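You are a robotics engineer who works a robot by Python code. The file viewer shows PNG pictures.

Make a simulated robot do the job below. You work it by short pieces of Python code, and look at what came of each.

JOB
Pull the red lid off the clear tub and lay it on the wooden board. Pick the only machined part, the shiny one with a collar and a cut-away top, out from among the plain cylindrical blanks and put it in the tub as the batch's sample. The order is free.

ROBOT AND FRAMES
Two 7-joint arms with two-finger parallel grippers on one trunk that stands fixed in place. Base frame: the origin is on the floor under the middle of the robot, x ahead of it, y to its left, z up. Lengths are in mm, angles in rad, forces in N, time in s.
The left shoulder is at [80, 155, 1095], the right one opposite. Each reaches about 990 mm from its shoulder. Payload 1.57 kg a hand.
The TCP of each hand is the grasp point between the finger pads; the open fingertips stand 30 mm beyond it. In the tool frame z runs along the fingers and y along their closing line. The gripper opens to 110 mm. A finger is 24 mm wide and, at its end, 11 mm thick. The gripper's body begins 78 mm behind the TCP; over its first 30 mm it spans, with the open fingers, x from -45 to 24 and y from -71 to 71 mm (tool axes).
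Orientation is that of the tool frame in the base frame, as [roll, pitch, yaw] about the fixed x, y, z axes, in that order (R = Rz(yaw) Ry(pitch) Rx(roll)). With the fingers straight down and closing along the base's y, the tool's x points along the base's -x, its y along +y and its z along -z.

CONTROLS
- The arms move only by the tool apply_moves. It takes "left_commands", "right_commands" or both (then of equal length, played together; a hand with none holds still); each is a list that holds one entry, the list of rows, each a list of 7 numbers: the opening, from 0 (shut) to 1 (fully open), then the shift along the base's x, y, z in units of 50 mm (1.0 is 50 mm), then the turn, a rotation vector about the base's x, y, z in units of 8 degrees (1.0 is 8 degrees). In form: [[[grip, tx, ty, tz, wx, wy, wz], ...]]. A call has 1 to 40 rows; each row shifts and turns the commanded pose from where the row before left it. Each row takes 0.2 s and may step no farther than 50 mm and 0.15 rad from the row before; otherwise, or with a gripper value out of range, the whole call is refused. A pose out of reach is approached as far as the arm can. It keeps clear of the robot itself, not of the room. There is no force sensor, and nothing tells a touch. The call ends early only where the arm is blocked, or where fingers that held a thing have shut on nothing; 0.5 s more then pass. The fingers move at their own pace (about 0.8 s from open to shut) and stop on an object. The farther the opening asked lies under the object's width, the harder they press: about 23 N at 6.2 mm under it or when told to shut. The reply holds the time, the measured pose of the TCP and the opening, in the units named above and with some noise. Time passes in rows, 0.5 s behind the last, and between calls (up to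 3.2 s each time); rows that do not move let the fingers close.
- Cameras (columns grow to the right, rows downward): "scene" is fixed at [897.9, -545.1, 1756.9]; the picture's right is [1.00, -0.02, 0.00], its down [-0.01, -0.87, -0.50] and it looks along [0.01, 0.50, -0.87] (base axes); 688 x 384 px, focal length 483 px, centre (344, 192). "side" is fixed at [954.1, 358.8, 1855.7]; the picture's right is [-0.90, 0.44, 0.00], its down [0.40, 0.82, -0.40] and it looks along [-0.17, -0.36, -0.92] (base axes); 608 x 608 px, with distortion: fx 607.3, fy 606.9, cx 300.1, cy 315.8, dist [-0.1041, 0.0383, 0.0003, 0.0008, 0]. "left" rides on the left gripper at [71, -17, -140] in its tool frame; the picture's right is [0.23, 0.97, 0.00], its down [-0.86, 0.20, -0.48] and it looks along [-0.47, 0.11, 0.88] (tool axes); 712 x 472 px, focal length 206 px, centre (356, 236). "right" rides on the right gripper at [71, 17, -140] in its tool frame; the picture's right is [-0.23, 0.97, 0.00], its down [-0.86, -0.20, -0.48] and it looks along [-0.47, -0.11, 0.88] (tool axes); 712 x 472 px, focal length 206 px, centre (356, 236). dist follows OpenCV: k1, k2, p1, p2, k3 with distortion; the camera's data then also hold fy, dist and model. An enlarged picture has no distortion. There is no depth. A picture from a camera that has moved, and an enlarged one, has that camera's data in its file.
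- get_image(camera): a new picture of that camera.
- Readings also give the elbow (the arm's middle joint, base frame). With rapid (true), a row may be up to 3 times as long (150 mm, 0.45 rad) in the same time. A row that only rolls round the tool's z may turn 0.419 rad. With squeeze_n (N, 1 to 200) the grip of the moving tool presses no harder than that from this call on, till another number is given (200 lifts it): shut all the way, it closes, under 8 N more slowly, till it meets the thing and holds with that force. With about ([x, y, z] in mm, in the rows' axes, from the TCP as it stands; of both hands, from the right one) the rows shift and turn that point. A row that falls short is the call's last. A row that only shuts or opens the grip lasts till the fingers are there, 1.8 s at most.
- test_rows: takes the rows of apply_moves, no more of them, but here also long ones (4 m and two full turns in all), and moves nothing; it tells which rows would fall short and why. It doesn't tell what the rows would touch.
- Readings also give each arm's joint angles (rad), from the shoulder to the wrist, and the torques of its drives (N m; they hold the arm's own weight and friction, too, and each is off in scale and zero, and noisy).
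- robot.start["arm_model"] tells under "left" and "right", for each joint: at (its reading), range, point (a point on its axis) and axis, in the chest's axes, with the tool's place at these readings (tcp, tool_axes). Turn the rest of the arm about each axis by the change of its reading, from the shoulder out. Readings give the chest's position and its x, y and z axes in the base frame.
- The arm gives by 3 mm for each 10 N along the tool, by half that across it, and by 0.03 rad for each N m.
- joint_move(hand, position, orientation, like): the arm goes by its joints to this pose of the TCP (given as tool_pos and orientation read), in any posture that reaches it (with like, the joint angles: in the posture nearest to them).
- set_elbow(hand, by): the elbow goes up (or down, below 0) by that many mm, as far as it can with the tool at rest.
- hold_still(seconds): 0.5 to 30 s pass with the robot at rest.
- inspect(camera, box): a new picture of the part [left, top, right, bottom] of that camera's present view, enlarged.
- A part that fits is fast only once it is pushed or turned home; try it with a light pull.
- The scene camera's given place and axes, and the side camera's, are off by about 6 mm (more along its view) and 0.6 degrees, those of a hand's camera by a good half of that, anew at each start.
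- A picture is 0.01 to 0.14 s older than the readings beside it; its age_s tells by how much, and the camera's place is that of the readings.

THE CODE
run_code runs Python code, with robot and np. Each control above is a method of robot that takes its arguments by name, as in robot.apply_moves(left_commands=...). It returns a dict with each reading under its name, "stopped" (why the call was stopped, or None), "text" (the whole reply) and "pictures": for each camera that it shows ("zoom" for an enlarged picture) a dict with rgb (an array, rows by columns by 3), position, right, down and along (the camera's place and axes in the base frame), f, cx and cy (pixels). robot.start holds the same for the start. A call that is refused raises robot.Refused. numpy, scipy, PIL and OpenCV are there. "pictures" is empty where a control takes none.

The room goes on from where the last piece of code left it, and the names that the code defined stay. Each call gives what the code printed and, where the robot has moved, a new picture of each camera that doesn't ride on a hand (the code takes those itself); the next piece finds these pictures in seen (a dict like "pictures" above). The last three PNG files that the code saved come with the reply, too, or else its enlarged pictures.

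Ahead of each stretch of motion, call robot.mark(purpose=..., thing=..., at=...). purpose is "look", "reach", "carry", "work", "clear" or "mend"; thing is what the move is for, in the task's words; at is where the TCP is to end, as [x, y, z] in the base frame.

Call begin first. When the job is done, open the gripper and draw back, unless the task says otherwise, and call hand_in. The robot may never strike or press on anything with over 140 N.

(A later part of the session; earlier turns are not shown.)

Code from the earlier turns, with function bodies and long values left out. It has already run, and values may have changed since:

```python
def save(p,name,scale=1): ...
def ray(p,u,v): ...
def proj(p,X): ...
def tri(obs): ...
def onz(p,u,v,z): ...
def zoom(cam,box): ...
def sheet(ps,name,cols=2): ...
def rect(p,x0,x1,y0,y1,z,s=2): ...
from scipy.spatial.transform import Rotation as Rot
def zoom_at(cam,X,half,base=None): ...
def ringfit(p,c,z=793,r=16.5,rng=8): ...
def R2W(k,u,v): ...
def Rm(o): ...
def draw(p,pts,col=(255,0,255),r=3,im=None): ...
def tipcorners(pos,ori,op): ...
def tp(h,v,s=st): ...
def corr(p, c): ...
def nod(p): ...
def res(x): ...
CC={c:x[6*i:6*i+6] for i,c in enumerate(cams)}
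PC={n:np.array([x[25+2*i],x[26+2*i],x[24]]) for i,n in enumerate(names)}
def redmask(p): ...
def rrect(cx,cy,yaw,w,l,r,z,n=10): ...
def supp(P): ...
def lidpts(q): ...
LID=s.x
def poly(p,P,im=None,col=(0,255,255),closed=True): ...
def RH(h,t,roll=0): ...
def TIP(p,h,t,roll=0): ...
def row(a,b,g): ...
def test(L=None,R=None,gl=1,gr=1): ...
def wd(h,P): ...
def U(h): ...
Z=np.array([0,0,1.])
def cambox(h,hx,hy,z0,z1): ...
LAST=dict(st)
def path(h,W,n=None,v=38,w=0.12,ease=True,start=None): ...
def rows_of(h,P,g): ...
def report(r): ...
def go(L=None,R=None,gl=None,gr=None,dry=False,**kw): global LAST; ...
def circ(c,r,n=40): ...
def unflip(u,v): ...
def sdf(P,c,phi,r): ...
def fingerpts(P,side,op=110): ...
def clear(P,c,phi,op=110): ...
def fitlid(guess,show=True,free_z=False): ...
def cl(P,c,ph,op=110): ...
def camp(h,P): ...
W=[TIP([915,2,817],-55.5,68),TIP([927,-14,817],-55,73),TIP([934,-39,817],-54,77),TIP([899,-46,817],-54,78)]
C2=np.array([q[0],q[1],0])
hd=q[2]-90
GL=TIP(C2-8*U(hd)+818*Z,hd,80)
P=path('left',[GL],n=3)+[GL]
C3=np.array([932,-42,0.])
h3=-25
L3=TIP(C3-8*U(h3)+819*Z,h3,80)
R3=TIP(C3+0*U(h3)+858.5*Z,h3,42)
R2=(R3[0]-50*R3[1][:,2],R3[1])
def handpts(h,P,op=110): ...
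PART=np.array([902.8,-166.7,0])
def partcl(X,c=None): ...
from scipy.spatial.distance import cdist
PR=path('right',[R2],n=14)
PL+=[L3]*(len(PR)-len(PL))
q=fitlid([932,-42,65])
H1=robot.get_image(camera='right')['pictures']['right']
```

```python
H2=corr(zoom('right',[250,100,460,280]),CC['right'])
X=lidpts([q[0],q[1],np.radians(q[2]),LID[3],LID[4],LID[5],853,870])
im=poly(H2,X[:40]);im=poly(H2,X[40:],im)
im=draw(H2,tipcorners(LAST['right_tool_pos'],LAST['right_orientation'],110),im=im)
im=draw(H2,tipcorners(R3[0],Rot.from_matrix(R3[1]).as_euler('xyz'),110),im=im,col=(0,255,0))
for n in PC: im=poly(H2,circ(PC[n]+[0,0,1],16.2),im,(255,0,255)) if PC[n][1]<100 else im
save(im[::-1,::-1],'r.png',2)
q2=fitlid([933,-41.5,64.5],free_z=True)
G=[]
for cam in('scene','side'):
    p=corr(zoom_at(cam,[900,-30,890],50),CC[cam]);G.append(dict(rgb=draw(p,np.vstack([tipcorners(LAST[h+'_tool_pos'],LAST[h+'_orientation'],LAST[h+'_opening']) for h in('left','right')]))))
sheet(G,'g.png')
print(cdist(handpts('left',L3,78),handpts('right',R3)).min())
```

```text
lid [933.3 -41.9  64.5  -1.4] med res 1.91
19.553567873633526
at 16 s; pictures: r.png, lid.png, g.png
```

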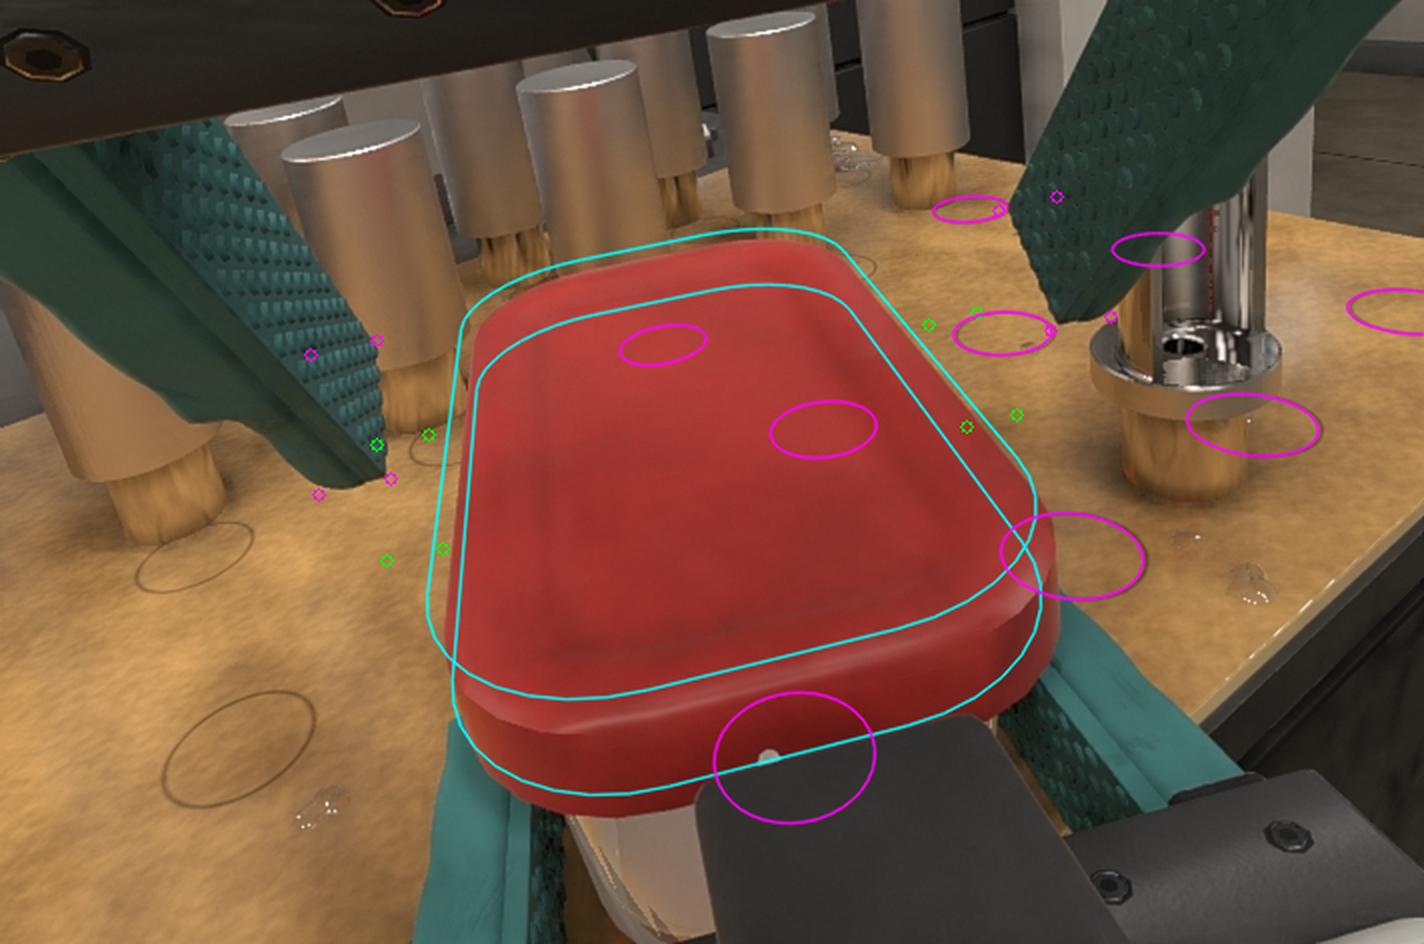

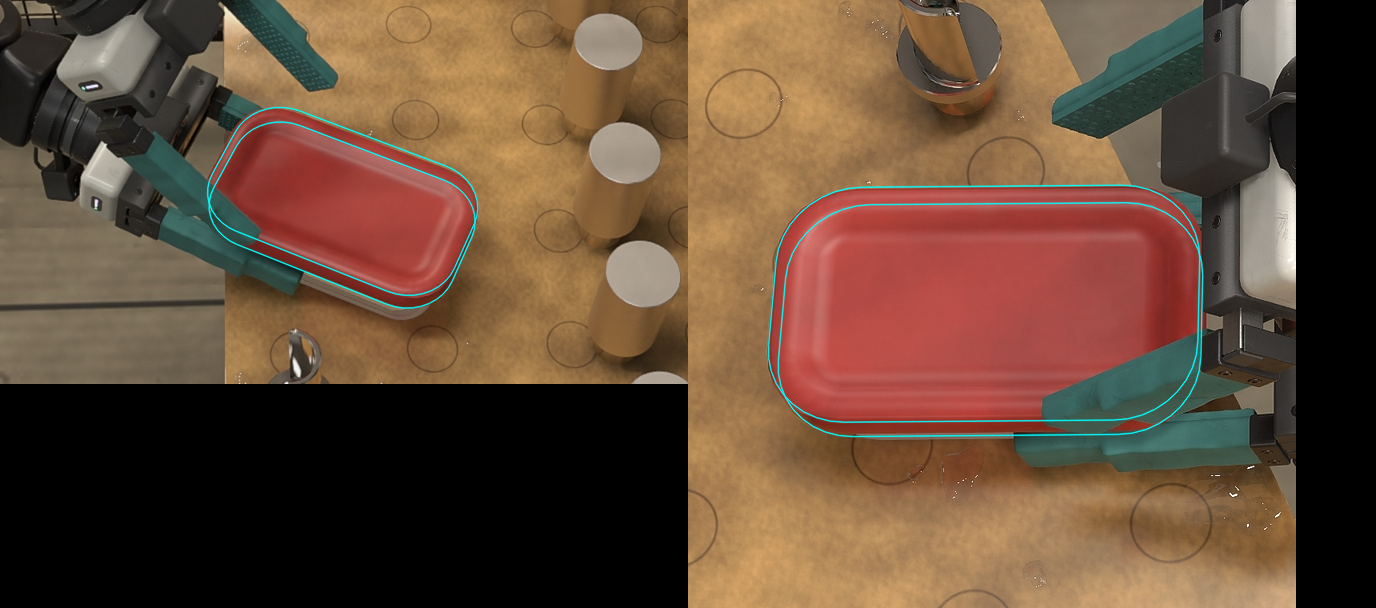

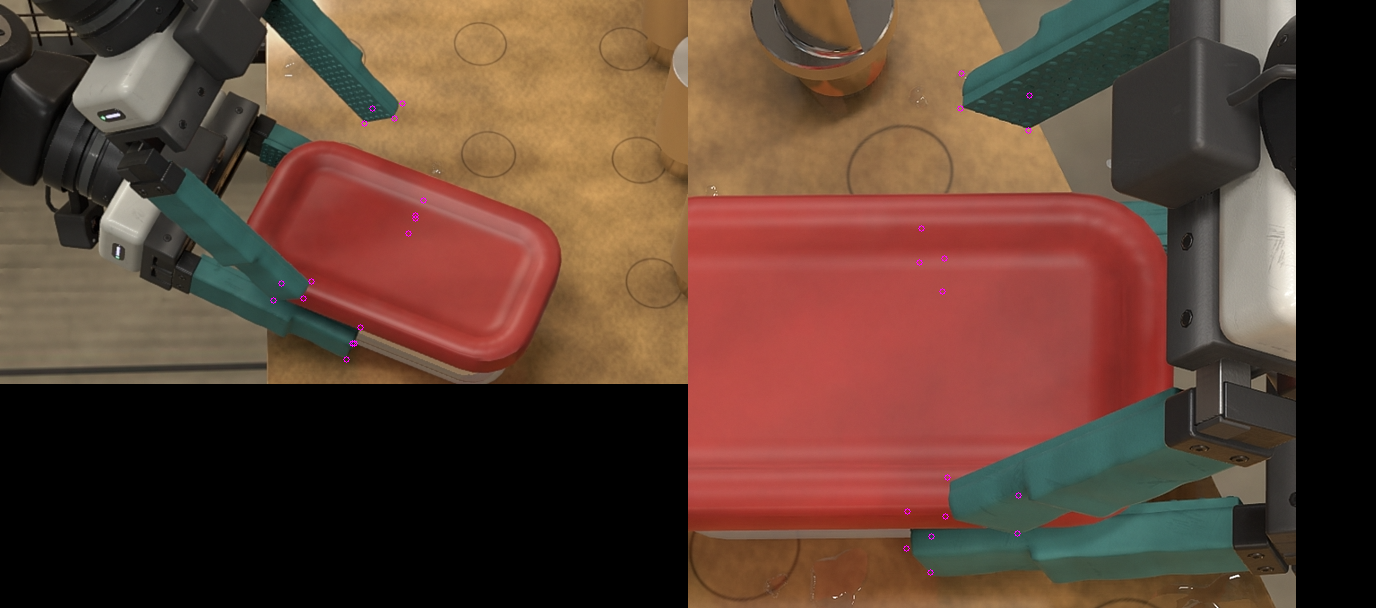

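```python
R3=TIP(np.array([932,-42,857.5]),-25.3,42)
robot.mark(purpose='reach',thing='red lid',at=R3[0].tolist())
PR=path('right',[R3],n=4)+[R3]
r=go(R=PR,gr=[1,1,1,1,0.75])
G=[]
for cam in('scene','side'):
    p=corr(zoom_at(cam,[925,-40,855],50),CC[cam]);G.append(p)
sheet(G,'g.png')
H1=robot.get_image(camera='right')['pictures']['right'];save(H1['rgb'][::-1,::-1],'r.png',2)
```

```text
left tcp [897.  -26.1 826.3] tip [923.7 -38.8 821.1] err [-1.   0.   2.1] roterr [ 0.2 -0.1 -0.4] open 78.2
   q [0.572, 2.026, 1.573, 1.267, -0.077, -0.323, -2.03] tau [-1.72, -24.15, 9.01, 5.58, -0.43, -0.14, -0.41] elbow [398.0, 282.2, 901.0]
right tcp [910.6 -33.4 880.2] tip [928.7 -41.9 857.9] err [-3.3  0.   0.4] roterr [-0.   0.1  0.2] open 97.0
   q [-0.445, 1.299, -0.478, 0.852, -0.377, 0.569, 1.079] tau [-2.91, -29.67, -4.39, -8.88, -0.74, 0.01, -0.04] elbow [436.6, -18.6, 1192.4]
t 17.6 stopped None
at 18 s; pictures: scene, side, g.png, r.png
```

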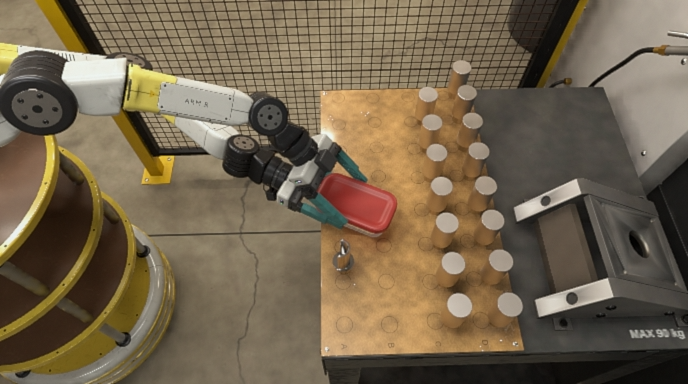

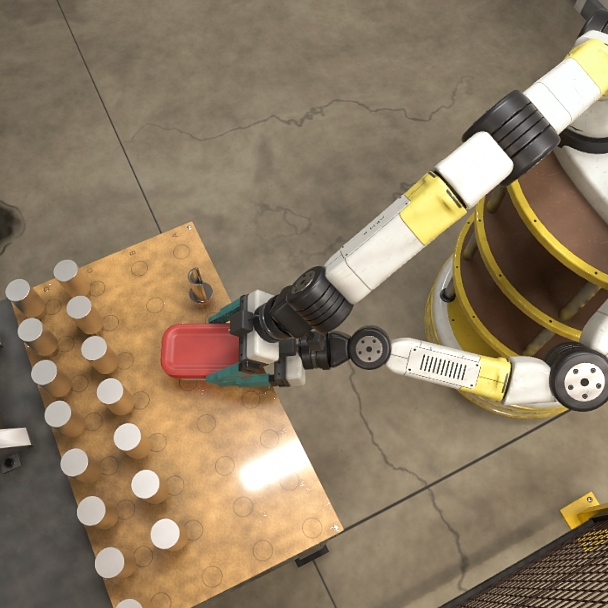

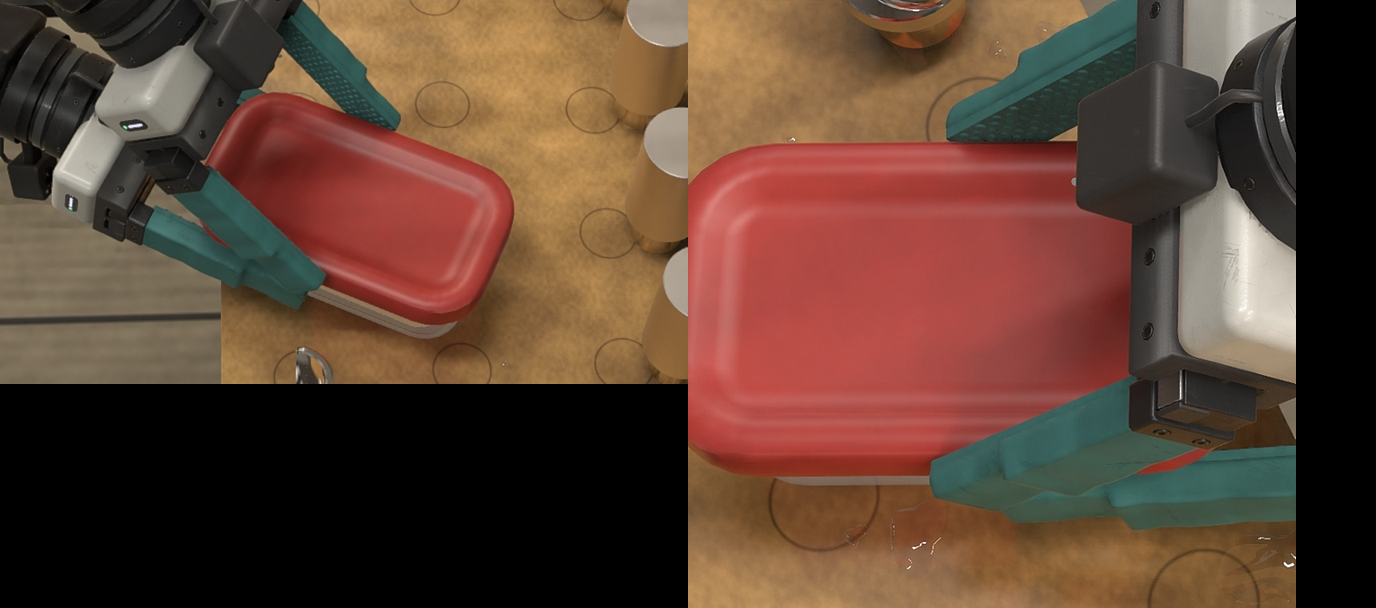

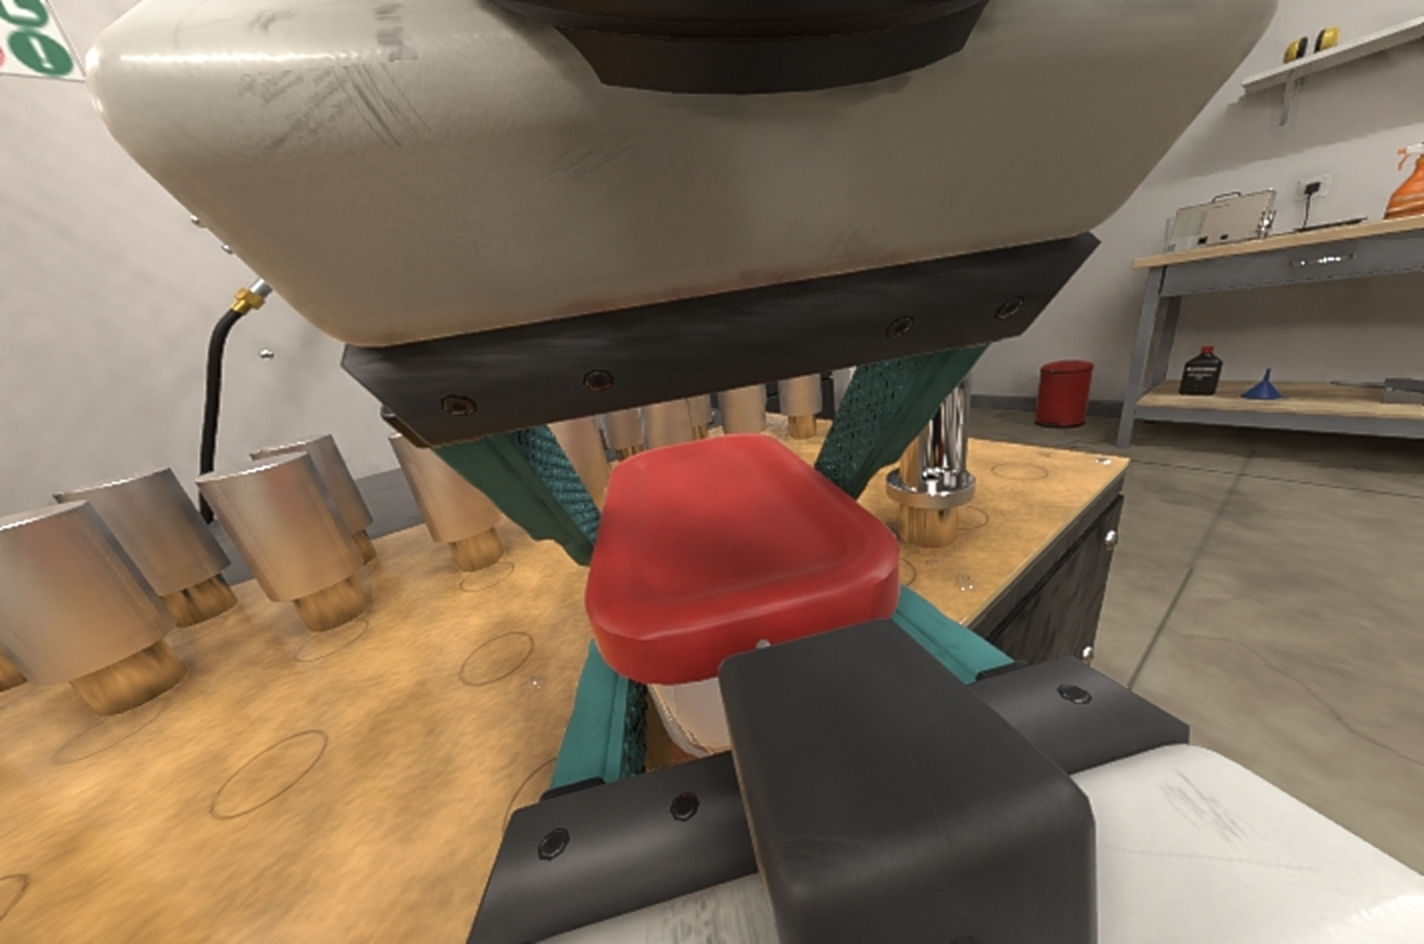

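```python
LIDGRIP=(np.array(LAST['right_tool_pos']),Rm(LAST['right_orientation']))
R4=(R3[0]+35*Z,R3[1])
robot.mark(purpose='work',thing='red lid',at=R4[0].tolist())
r=go(R=[(R3[0]+dz*Z,R3[1]) for dz in(3,7,12,18,26,35)])
G=[]
for cam in('scene','side'):
    p=corr(zoom_at(cam,[925,-40,860],60),CC[cam]);G.append(p)
sheet(G,'g.png')
H1=robot.get_image(camera='right')['pictures']['right'];save(H1['rgb'][::-1,::-1],'r.png',2)
```

```text
left tcp [897.7 -25.3 826.2] tip [924.4 -37.9 821. ] err [-0.3  0.8  2. ] roterr [ 0.2 -0.1 -0.3] open 78.2
   q [0.572, 2.025, 1.574, 1.265, -0.077, -0.325, -2.028] tau [-3.78, -22.24, 7.62, 7.3, -0.47, 0.41, -0.46] elbow [398.0, 282.2, 901.0]
right tcp [912.  -32.1 915.3] tip [930.1 -40.6 892.9] err [-1.9  1.3  0.5] roterr [-0.1  0.2  0.2] open 97.0
   q [-0.443, 1.25, -0.464, 0.843, -0.372, 0.616, 1.038] tau [-4.01, -28.97, -3.81, -10.01, -0.7, -0.55, 0.04] elbow [434.2, -22.9, 1211.5]
t 19.2 stopped None
at 19 s; pictures: scene, side, g.png, r.png
```

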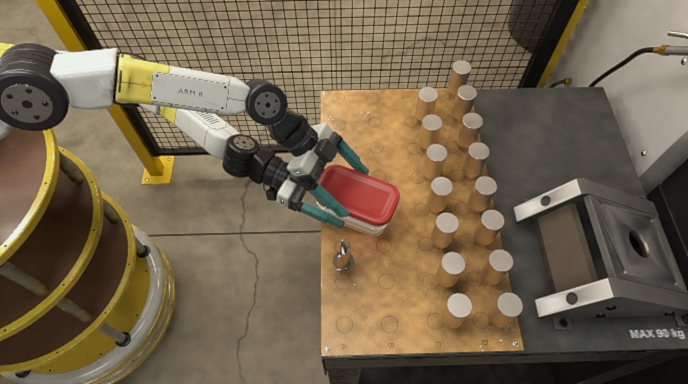

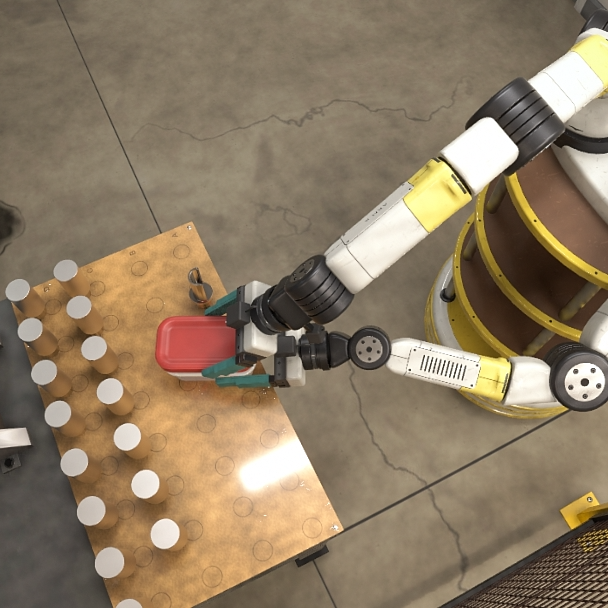

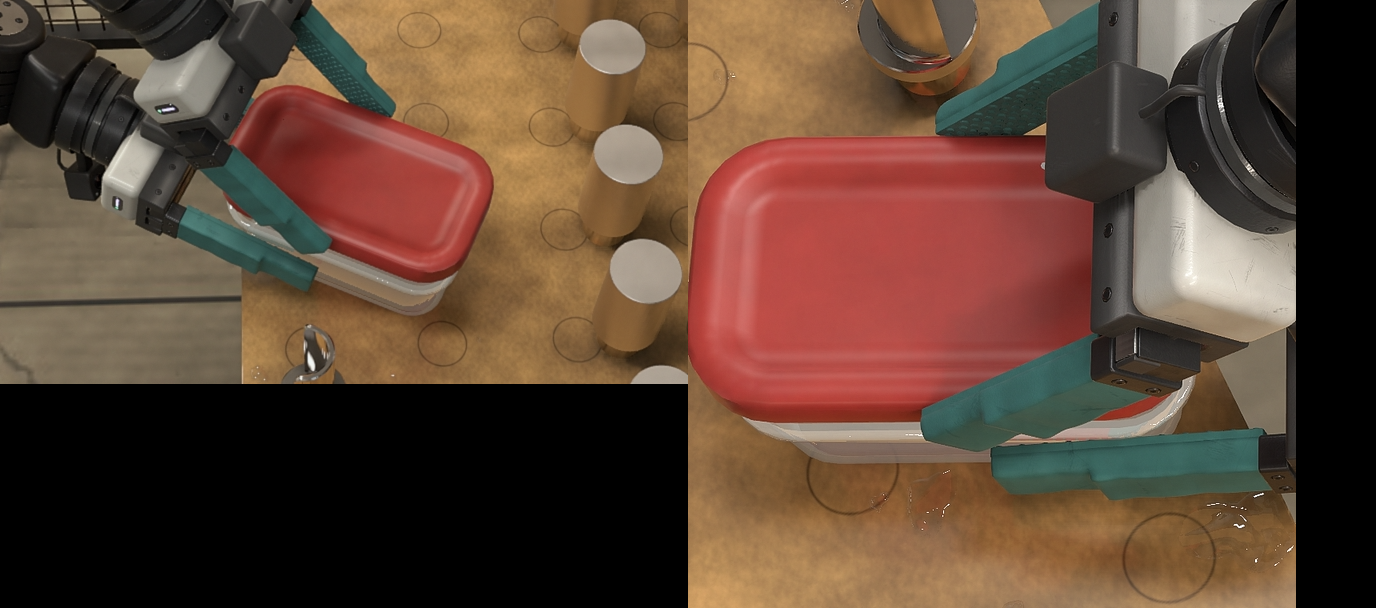

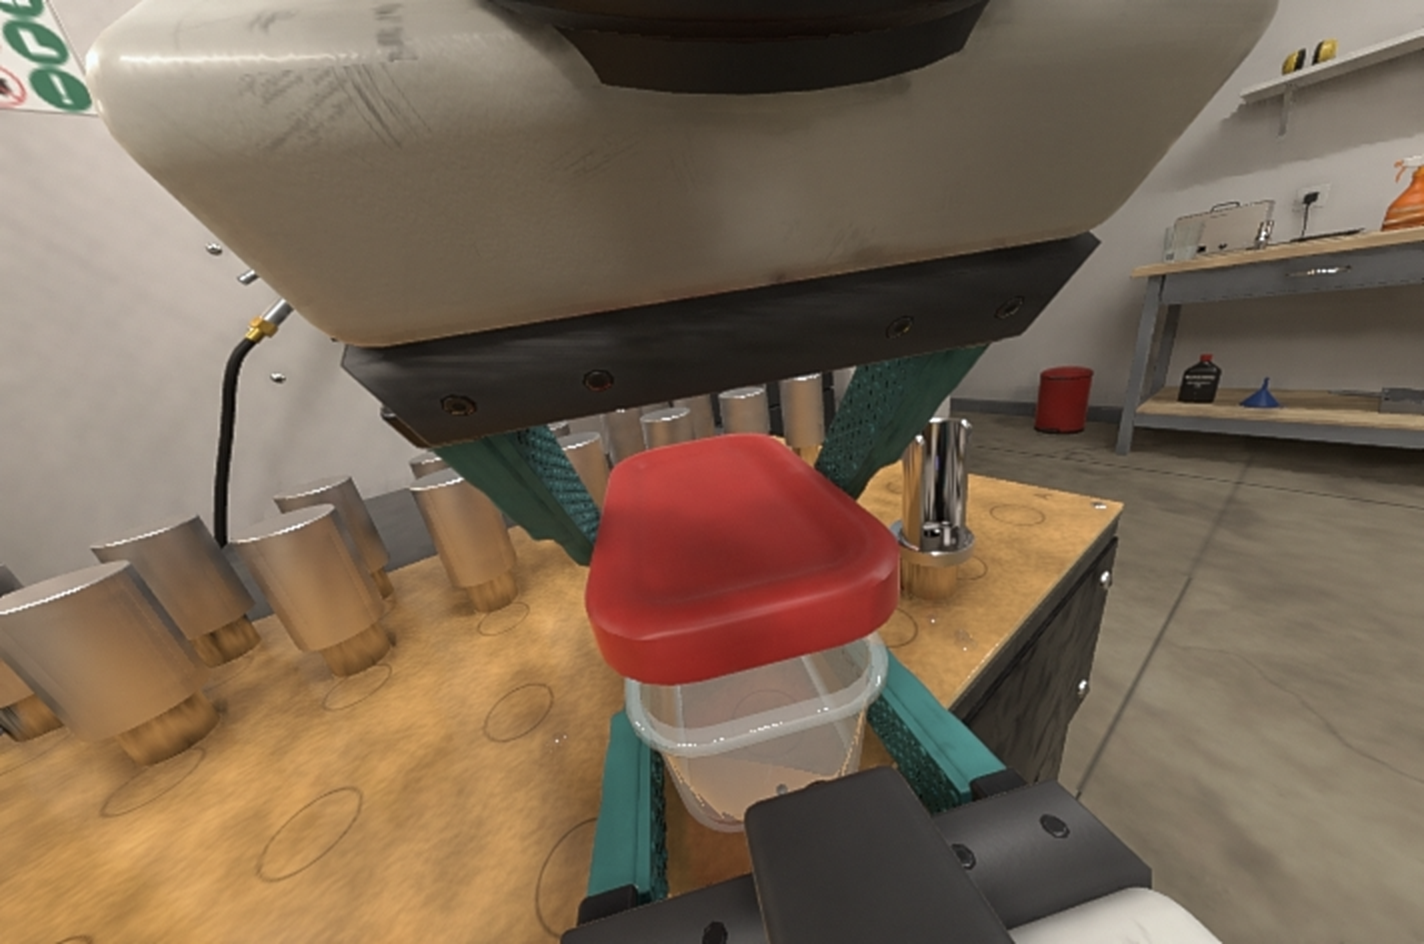

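```python
LIDT=(lidpts([931.5,-43,np.radians(64.7),99,168,31,850.5,868])-LIDGRIP[0])@LIDGRIP[1]
def lidw(P):
    X=P[0]+LIDT@P[1].T
    return np.vstack([X+(np.roll(X,1,0)-X)*t for t in np.linspace(0,1,12)])
LAY=TIP([950,-277,810],2,42)
W=[TIP([932,-72,932],-22,42),TIP([938,-165,945],-10,42),TIP([946,-258,925],0,42),TIP([950,-277,865],2,42),LAY]
PR=path('right',W,n=15)
for b in PR: print((b[0]+30*b[1][:,2]),partcl(np.vstack([handpts('right',b,97),lidw(b)])),wd('right',b))
C4=np.array([922,-40,0.]);h4=-58
L4=TIP(C4-8*U(h4)+817.5*Z,h4,80)
PL=[L3]*3+path('left',[L4],n=9);PL+=[L4]*(len(PR)-len(PL))
print(wd('left',L4),partcl(handpts('right',LAY,110)),lidw(LAY).min(0),lidw(LAY).max(0))
go(L=PL,R=PR,dry=True)
```

```text
[931.8 -51.  909.8] 39.9 709.3
[931.9 -62.1 925.2] 35.0 704.7
[932.1 -76.6 933.5] 29.5 699.1
[933.1 -97.  938.4] 30.4 692.3
[ 934.9 -123.2  942.5] 34.4 685.8
[ 937.1 -153.   944.8] 37.7 681.7
[ 939.4 -184.   944.1] 40.2 680.9
[ 942.1 -218.6  939.1] 31.7 683.8
[ 944.7 -247.4  930.8] 24.7 689.3
[ 946.9 -263.1  918.7] 26.8 693.9
[ 949.  -273.   892.6] 23.5 697.8
[ 950.  -277.   866.5] 24.4 700.2
[ 950.  -277.   846.1] 24.4 701.3
[ 950.  -277.   827.6] 24.4 702.7
[ 950. -277.  810.] 20.4 704.6
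734.0 17.9 [ 868.4 -327.8  802.4] [1037.5 -225.6  820.3]
TEST 15 every row is in reach
at 19 s; pictures: scene, side
```

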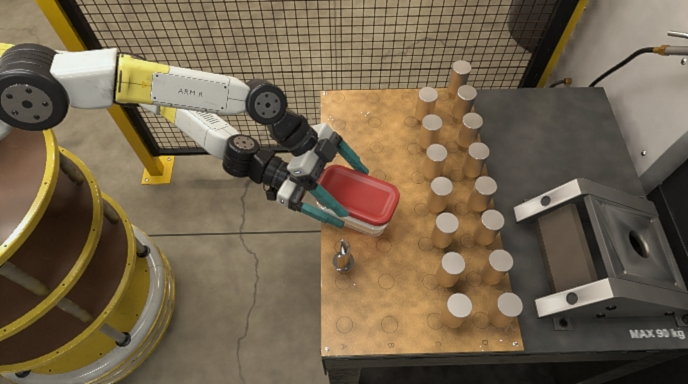

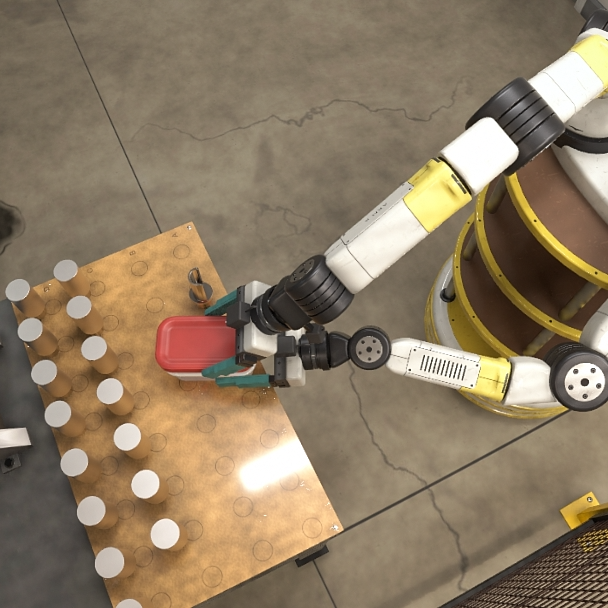

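```python
LAY=TIP([962,-277,808.5],2,42)
W=[TIP([933,-72,932],-22,42),TIP([943,-165,945],-10,42),TIP([956,-258,925],0,42),TIP([962,-277,865],2,42),TIP([962,-277,815],2,42)]
PR=path('right',W,n=14)+[LAY]
PL=[L3]*3+path('left',[L4],n=9);PL+=[L4]*(len(PR)-len(PL))
print([partcl(np.vstack([handpts('right',b,97),lidw(b)])) for b in PR],wd('right',LAY))
robot.mark(purpose='carry',thing='red lid',at=LAY[0].tolist())
r=go(L=PL,R=PR)
def meas(h): return (np.array(LAST[h+'_tool_pos']),Rm(LAST[h+'_orientation']))
G=[]
for X in([950,-270,815],[922,-40,840]):
  for cam in('scene','side'):
    p=corr(zoom_at(cam,X,60),CC[cam]);G.append(p)
sheet(G,'g.png')
H1=robot.get_image(camera='right')['pictures']['right'];save(H1['rgb'][::-1,::-1],'r.png',2)
```

```text
[39.6, 34.3, 28.8, 31.5, 35.4, 40.9, 35.1, 28.1, 25.3, 30.2, 26.2, 24.8, 24.8, 21.5, 18.9] 716.5
left tcp [902.7  -7.8 826.6] tip [918.3 -32.9 821.4] err [0.6 0.4 3.9] roterr [ 0.2 -0.1 -0.2] open 78.2
   q [0.393, 1.792, 1.265, 0.607, 0.054, 0.724, -1.857] tau [-2.82, -23.78, 3.29, 0.75, 0.05, -0.44, -0.38] elbow [444.8, 248.9, 979.9]
right tcp [ 940.9 -278.8  832.3] tip [ 961.  -278.1  810.1] err [-1.  -1.1  1.5] roterr [ 0.  -0.2 -0. ] open 97.0
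   q [0.283, 1.281, 0.232, 0.81, -0.356, 0.326, -0.105] tau [-4.01, -30.08, 1.96, -9.81, -0.14, -0.94, -0.02] elbow [454.9, -263.4, 1153.6]
t 23.4 stopped None
at 23 s; pictures: scene, side, g.png, r.png
```

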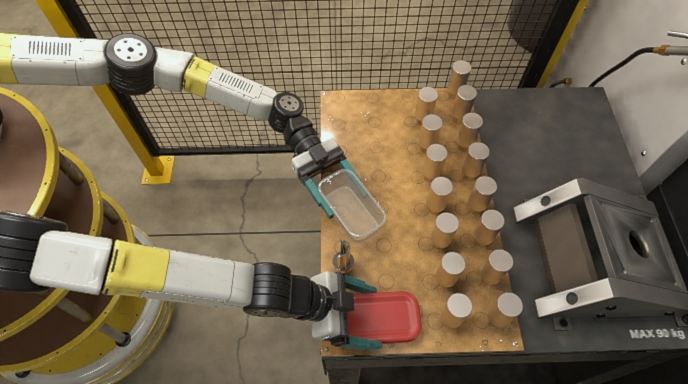

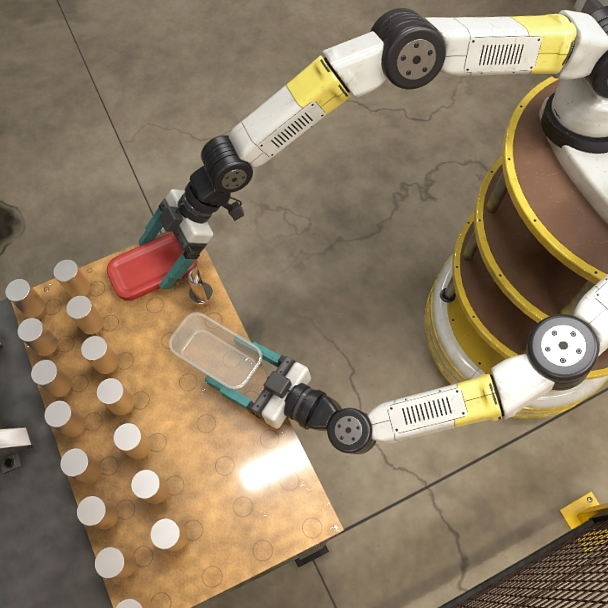

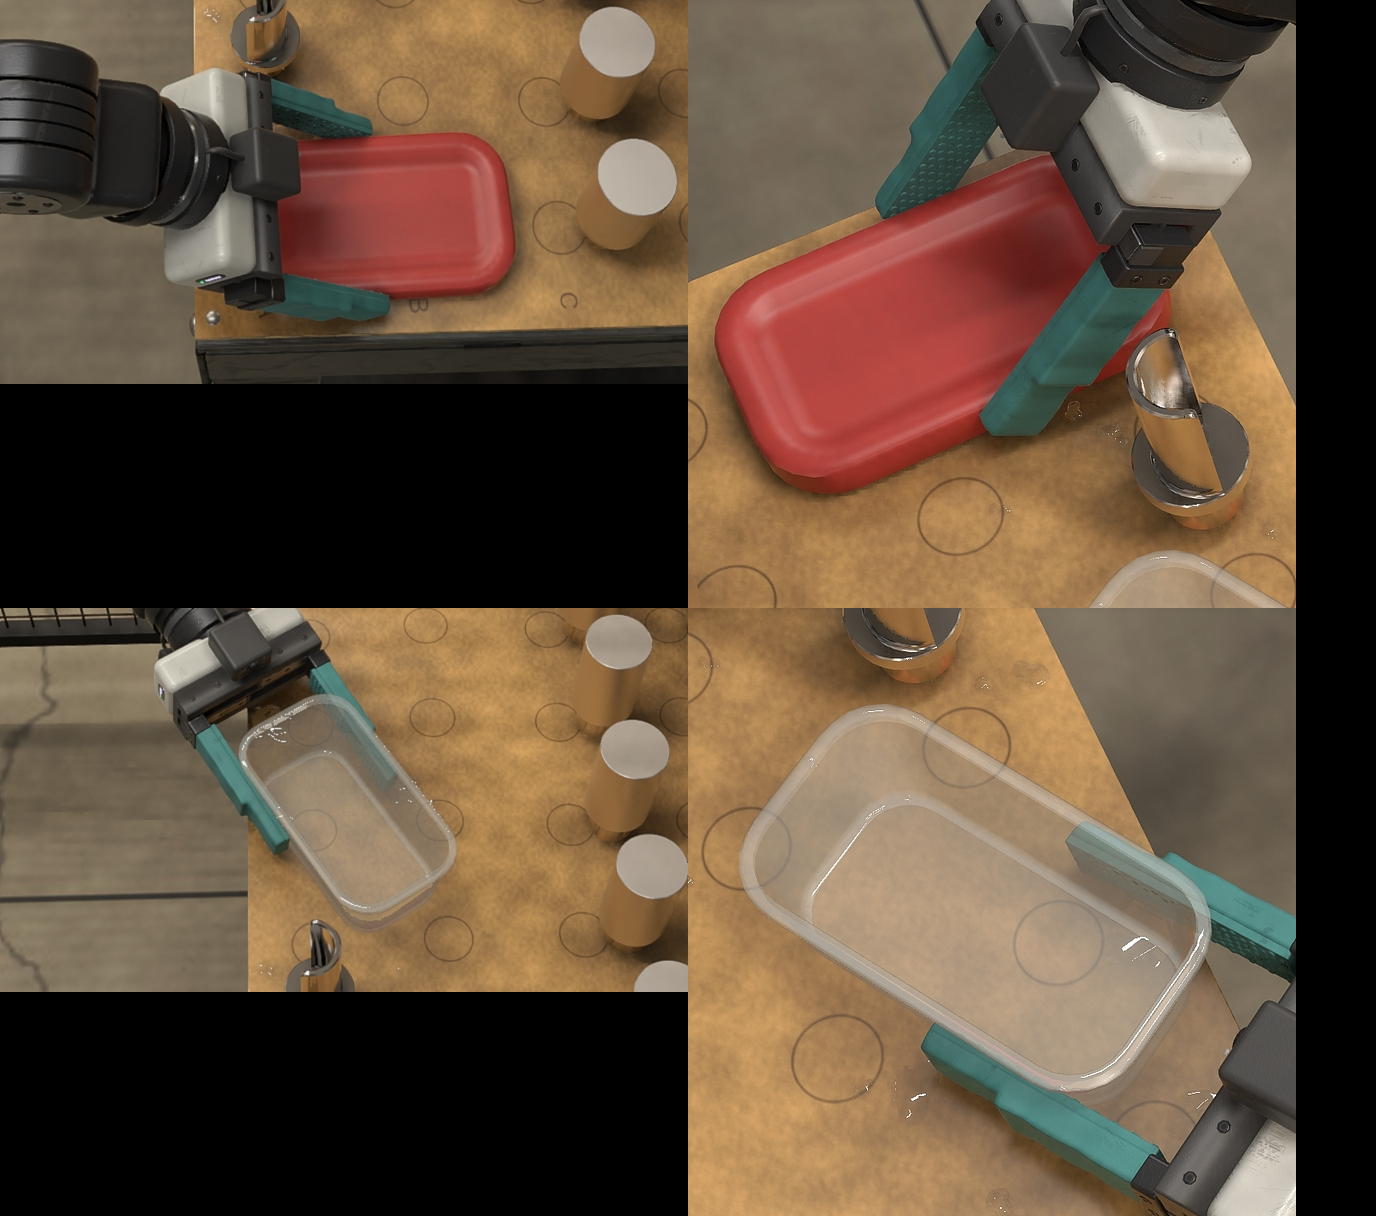

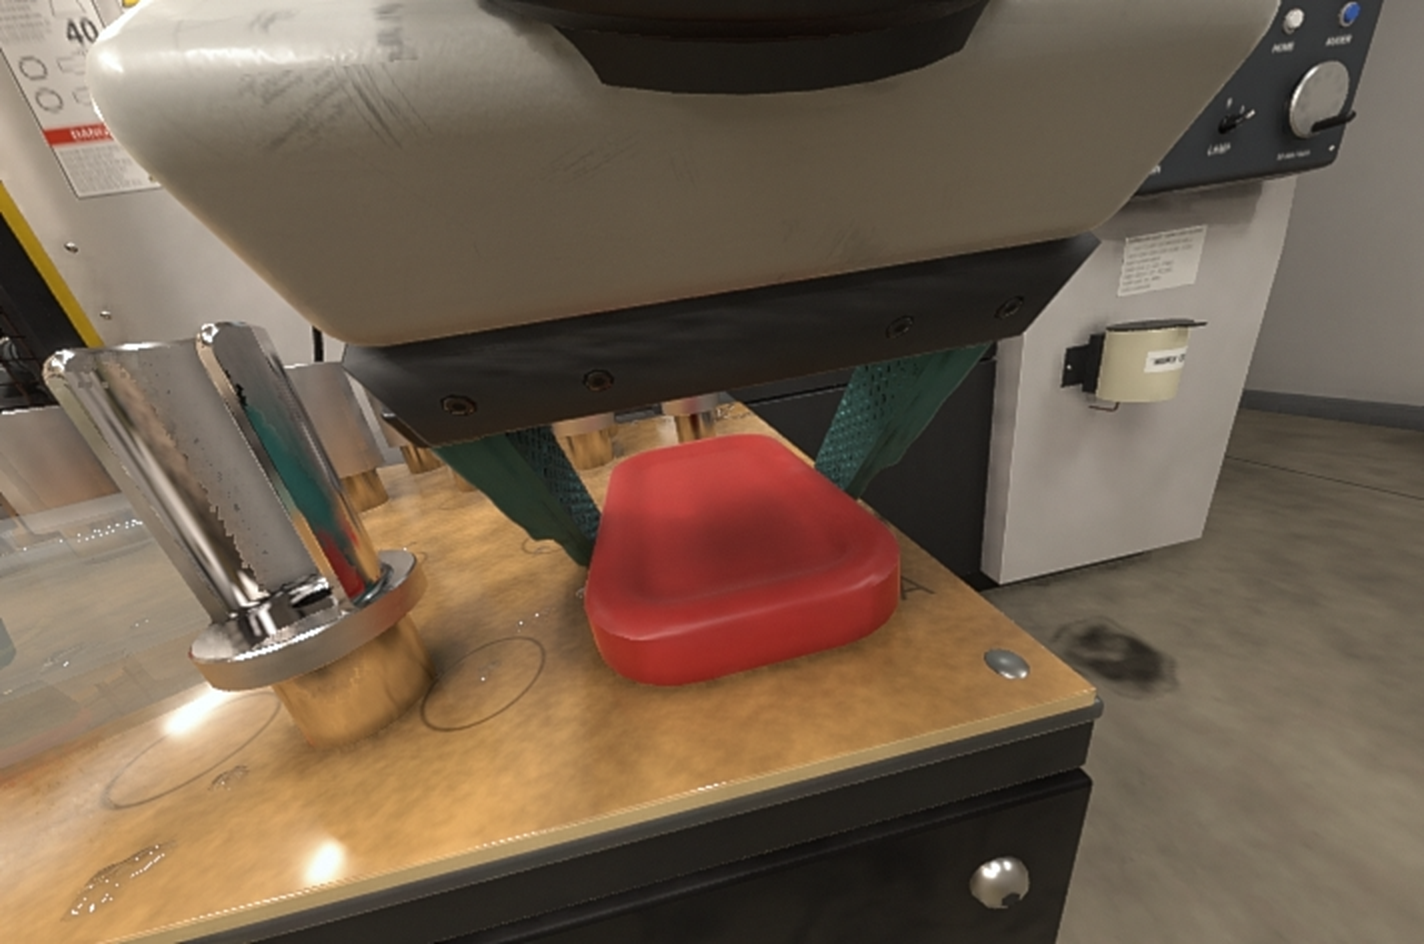

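```python
def Rz(a): return Rot.from_rotvec([0,0,np.radians(a)]).as_matrix()
Cn=np.array([922.5,-39.7,0]);ph0=31.8;cor=np.array([4,-76,0.]);COR=Cn+Rz(ph0)@cor
def pushpose(ph,h,t,gap):
    c=COR+Rz(ph)@(np.array([-39.5-gap,45,0])-cor);R=RH(h,t)
    tip=c+55*R[:,1]+12*R[:,0];tip[2]=818
    return TIP(tip,h,t)
P0=pushpose(ph0,-54,76,4)
LAY2=(LAY[0]-2*Z,LAY[1]);L4b=(L4[0]+1.5*Z,L4[1])
UP=TIP([925,-275,885],2,43)
PL=[L4b,L4b]+path('left',[P0],n=4,start=L4b)
PR=[LAY2,LAY2]+path('right',[UP],n=4,start=LAY2)
print([cl(p,Cn,ph0) for p in PL[2:]],[wd('left',p) for p in PL],[partcl(handpts('right',b)) for b in PR])
robot.mark(purpose='clear',thing='red lid',at=UP[0].tolist())
r=go(L=PL,R=PR,gl=[.55]+[1]*5,gr=[.75]+[1]*5)
PL=[]
for u in(0.08,0.25,0.45,0.65,0.82,0.94,1):
    ph=ph0*(1-u);p=pushpose(ph,-54+13*u,76-10*u,-1.5);PL.append(p)
    print(ph,wd('left',p),cl(p,COR-Rz(ph)@cor,ph),camp('left',p))
def showtub(c,ph,name='t.png'):
    G=[]
    for cam in('scene','side'):
        p=corr(zoom_at(cam,[c[0],c[1],840],62),CC[cam]);G.append(p)
    sheet([dict(rgb=poly(p,rrect(c[0],c[1],np.radians(ph),92,161,29,861))) for p in G],name);return G
G=showtub(Cn,ph0)
```

```text
[[(13.7, -8.0, 8.9, 7.0), (16.1, -8.0, 9.7, 7.0)], [(10.3, 30.0, 9.3, 6.8), (19.6, 6.0, 12.3, 6.7)], [(6.7, 30.0, 10.2, 6.5), (23.8, 18.0, 15.2, 6.5)], [(4.3, 30.0, 11.2, 6.4), (26.9, 26.0, 17.7, 6.4)]] [733.5, 733.5, 727.6, 719.1, 710.9, 705.4] [18.3, 18.3, 17.6, 16.7, 15.7, 16.0]
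left tcp [886.9  34.5 826.2] tip [904.   10.9 818.9] err [-0.6  0.7  0.9] roterr [-0.1  0.2 -0. ] open 109.8
   q [0.562, 1.709, 1.196, 0.904, 0.037, 0.529, -1.794] tau [-3.97, -27.14, 7.16, 1.71, 0.69, 0.16, -0.39] elbow [428.7, 316.1, 996.0]
right tcp [ 904.3 -275.6  908.1] tip [ 924.8 -275.   886.2] err [-0.3  0.1  1.2] roterr [-0.1 -0.1 -0.1] open 110.1
   q [0.283, 1.023, 0.183, 1.141, -0.344, 0.232, -0.042] tau [-3.77, -28.06, 2.32, -9.64, -0.14, -0.84, -0.04] elbow [421.7, -274.6, 1250.3]
t 25.6 stopped None
29.256 708.9 [(-1.2, 30.0, 10.2, 6.4), (32.5, 30.0, 22.2, 6.4)] [788.7 153.9 792.8]
23.85 707.1 [(-1.2, 30.0, 9.8, 6.5), (33.9, 30.0, 23.6, 6.5)] [790.  160.  798.2]
17.490000000000002 706.4 [(-1.2, 30.0, 9.8, 6.6), (37.7, 30.0, 27.4, 6.6)] [792.7 165.7 804.6]
11.129999999999999 707.3 [(-1.2, 30.0, 9.6, 6.8), (43.6, 30.0, 33.3, 6.8)] [796.6 169.5 811. ]
5.724000000000002 709.1 [(-1.2, 30.0, 9.6, 6.9), (49.6, 30.0, 39.3, 6.9)] [800.9 171.2 816.5]
1.9080000000000017 711.0 [(-1.2, 30.0, 9.9, 7.0), (54.3, 30.0, 44.0, 7.0)] [804.3 171.6 820.4]
0.0 712.1 [(-1.2, 30.0, 9.6, 7.0), (56.7, 30.0, 46.4, 7.0)] [806.2 171.5 822.3]
at 26 s; pictures: scene, side, t.png
```

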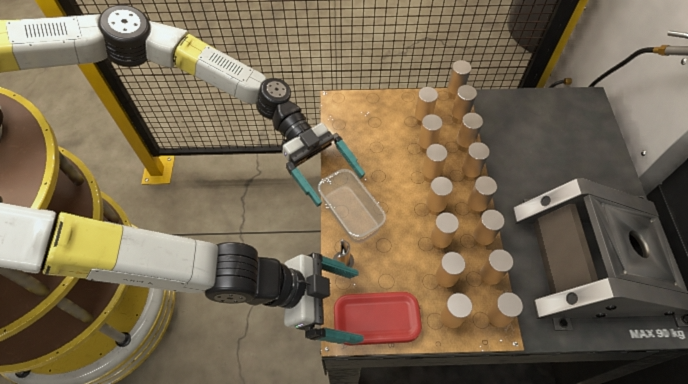

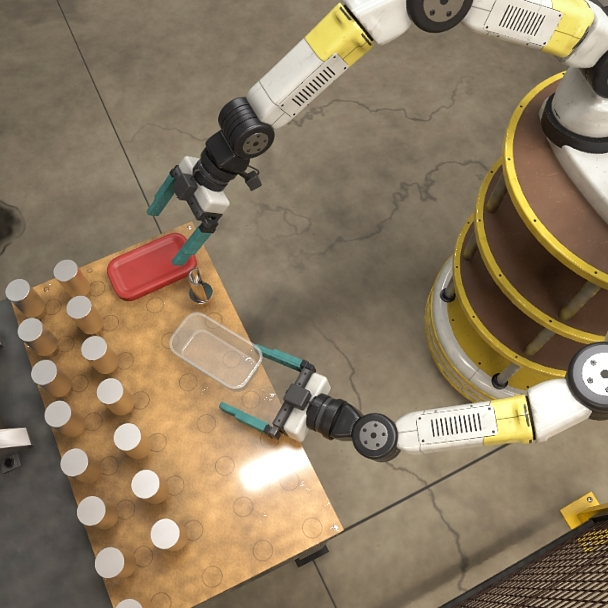

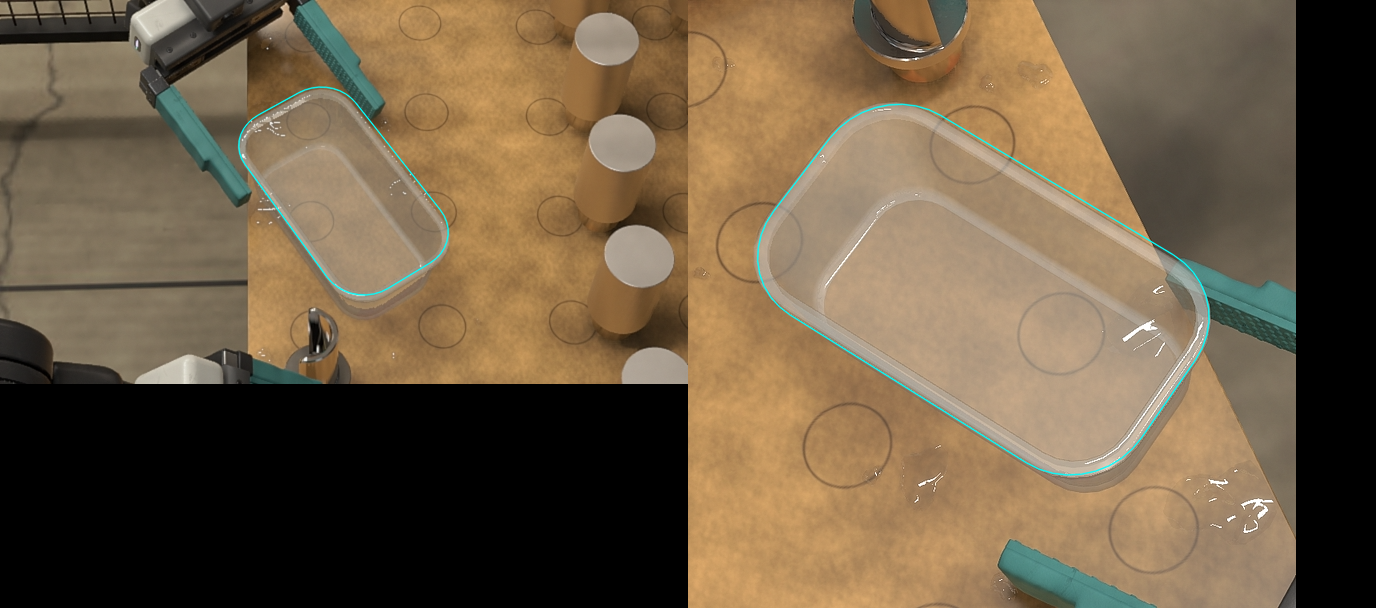

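```python
robot.mark(purpose='work',thing='clear tub',at=PL[-1][0].tolist())
r=go(L=PL)
G=showtub([957.4,-30.7],0)
H1=corr(robot.get_image(camera='right')['pictures']['right'],CC['right'])
def partov(p,c,z0=800):
    im=None
    for rr,z in((16,0),(23,27),(23,34.5),(19.5,98)): im=poly(p,circ([c[0],c[1],z0+z],rr),im)
    return im
o=[dict(rgb=partov(corr(zoom_at(cam,[903,-167,850],34),CC[cam]),PART)) for cam in('scene','side')]
o.append(dict(rgb=partov(corr(zoom_at('right',[903,-167,850],70,base=H1),CC['right']),PART)[::-1,::-1]))
sheet(o,'p.png')
```

```text
left tcp [935.3  81.3 831.7] tip [955.9  63.1 819.6] err [-0.4 -0.2  1.5] roterr [-0.3  0.  -0.4] open 109.8
   q [0.476, 1.571, 0.993, 0.836, 0.052, 0.36, -1.524] tau [-4.23, -28.45, 6.36, -0.79, 0.41, -0.16, -0.36] elbow [444.9, 302.6, 1049.5]
right tcp [ 904.2 -275.6  908. ] tip [ 924.7 -275.   886.1] err [-0.4  0.1  1.1] roterr [-0.1 -0.1 -0.1] open 110.1
   q [0.283, 1.023, 0.183, 1.141, -0.344, 0.232, -0.042] tau [-3.89, -28.59, 2.1, -9.39, -0.15, -0.91, 0.0] elbow [421.7, -274.6, 1250.3]
t 27.6 stopped None
at 28 s; pictures: scene, side, t.png, p.png
```

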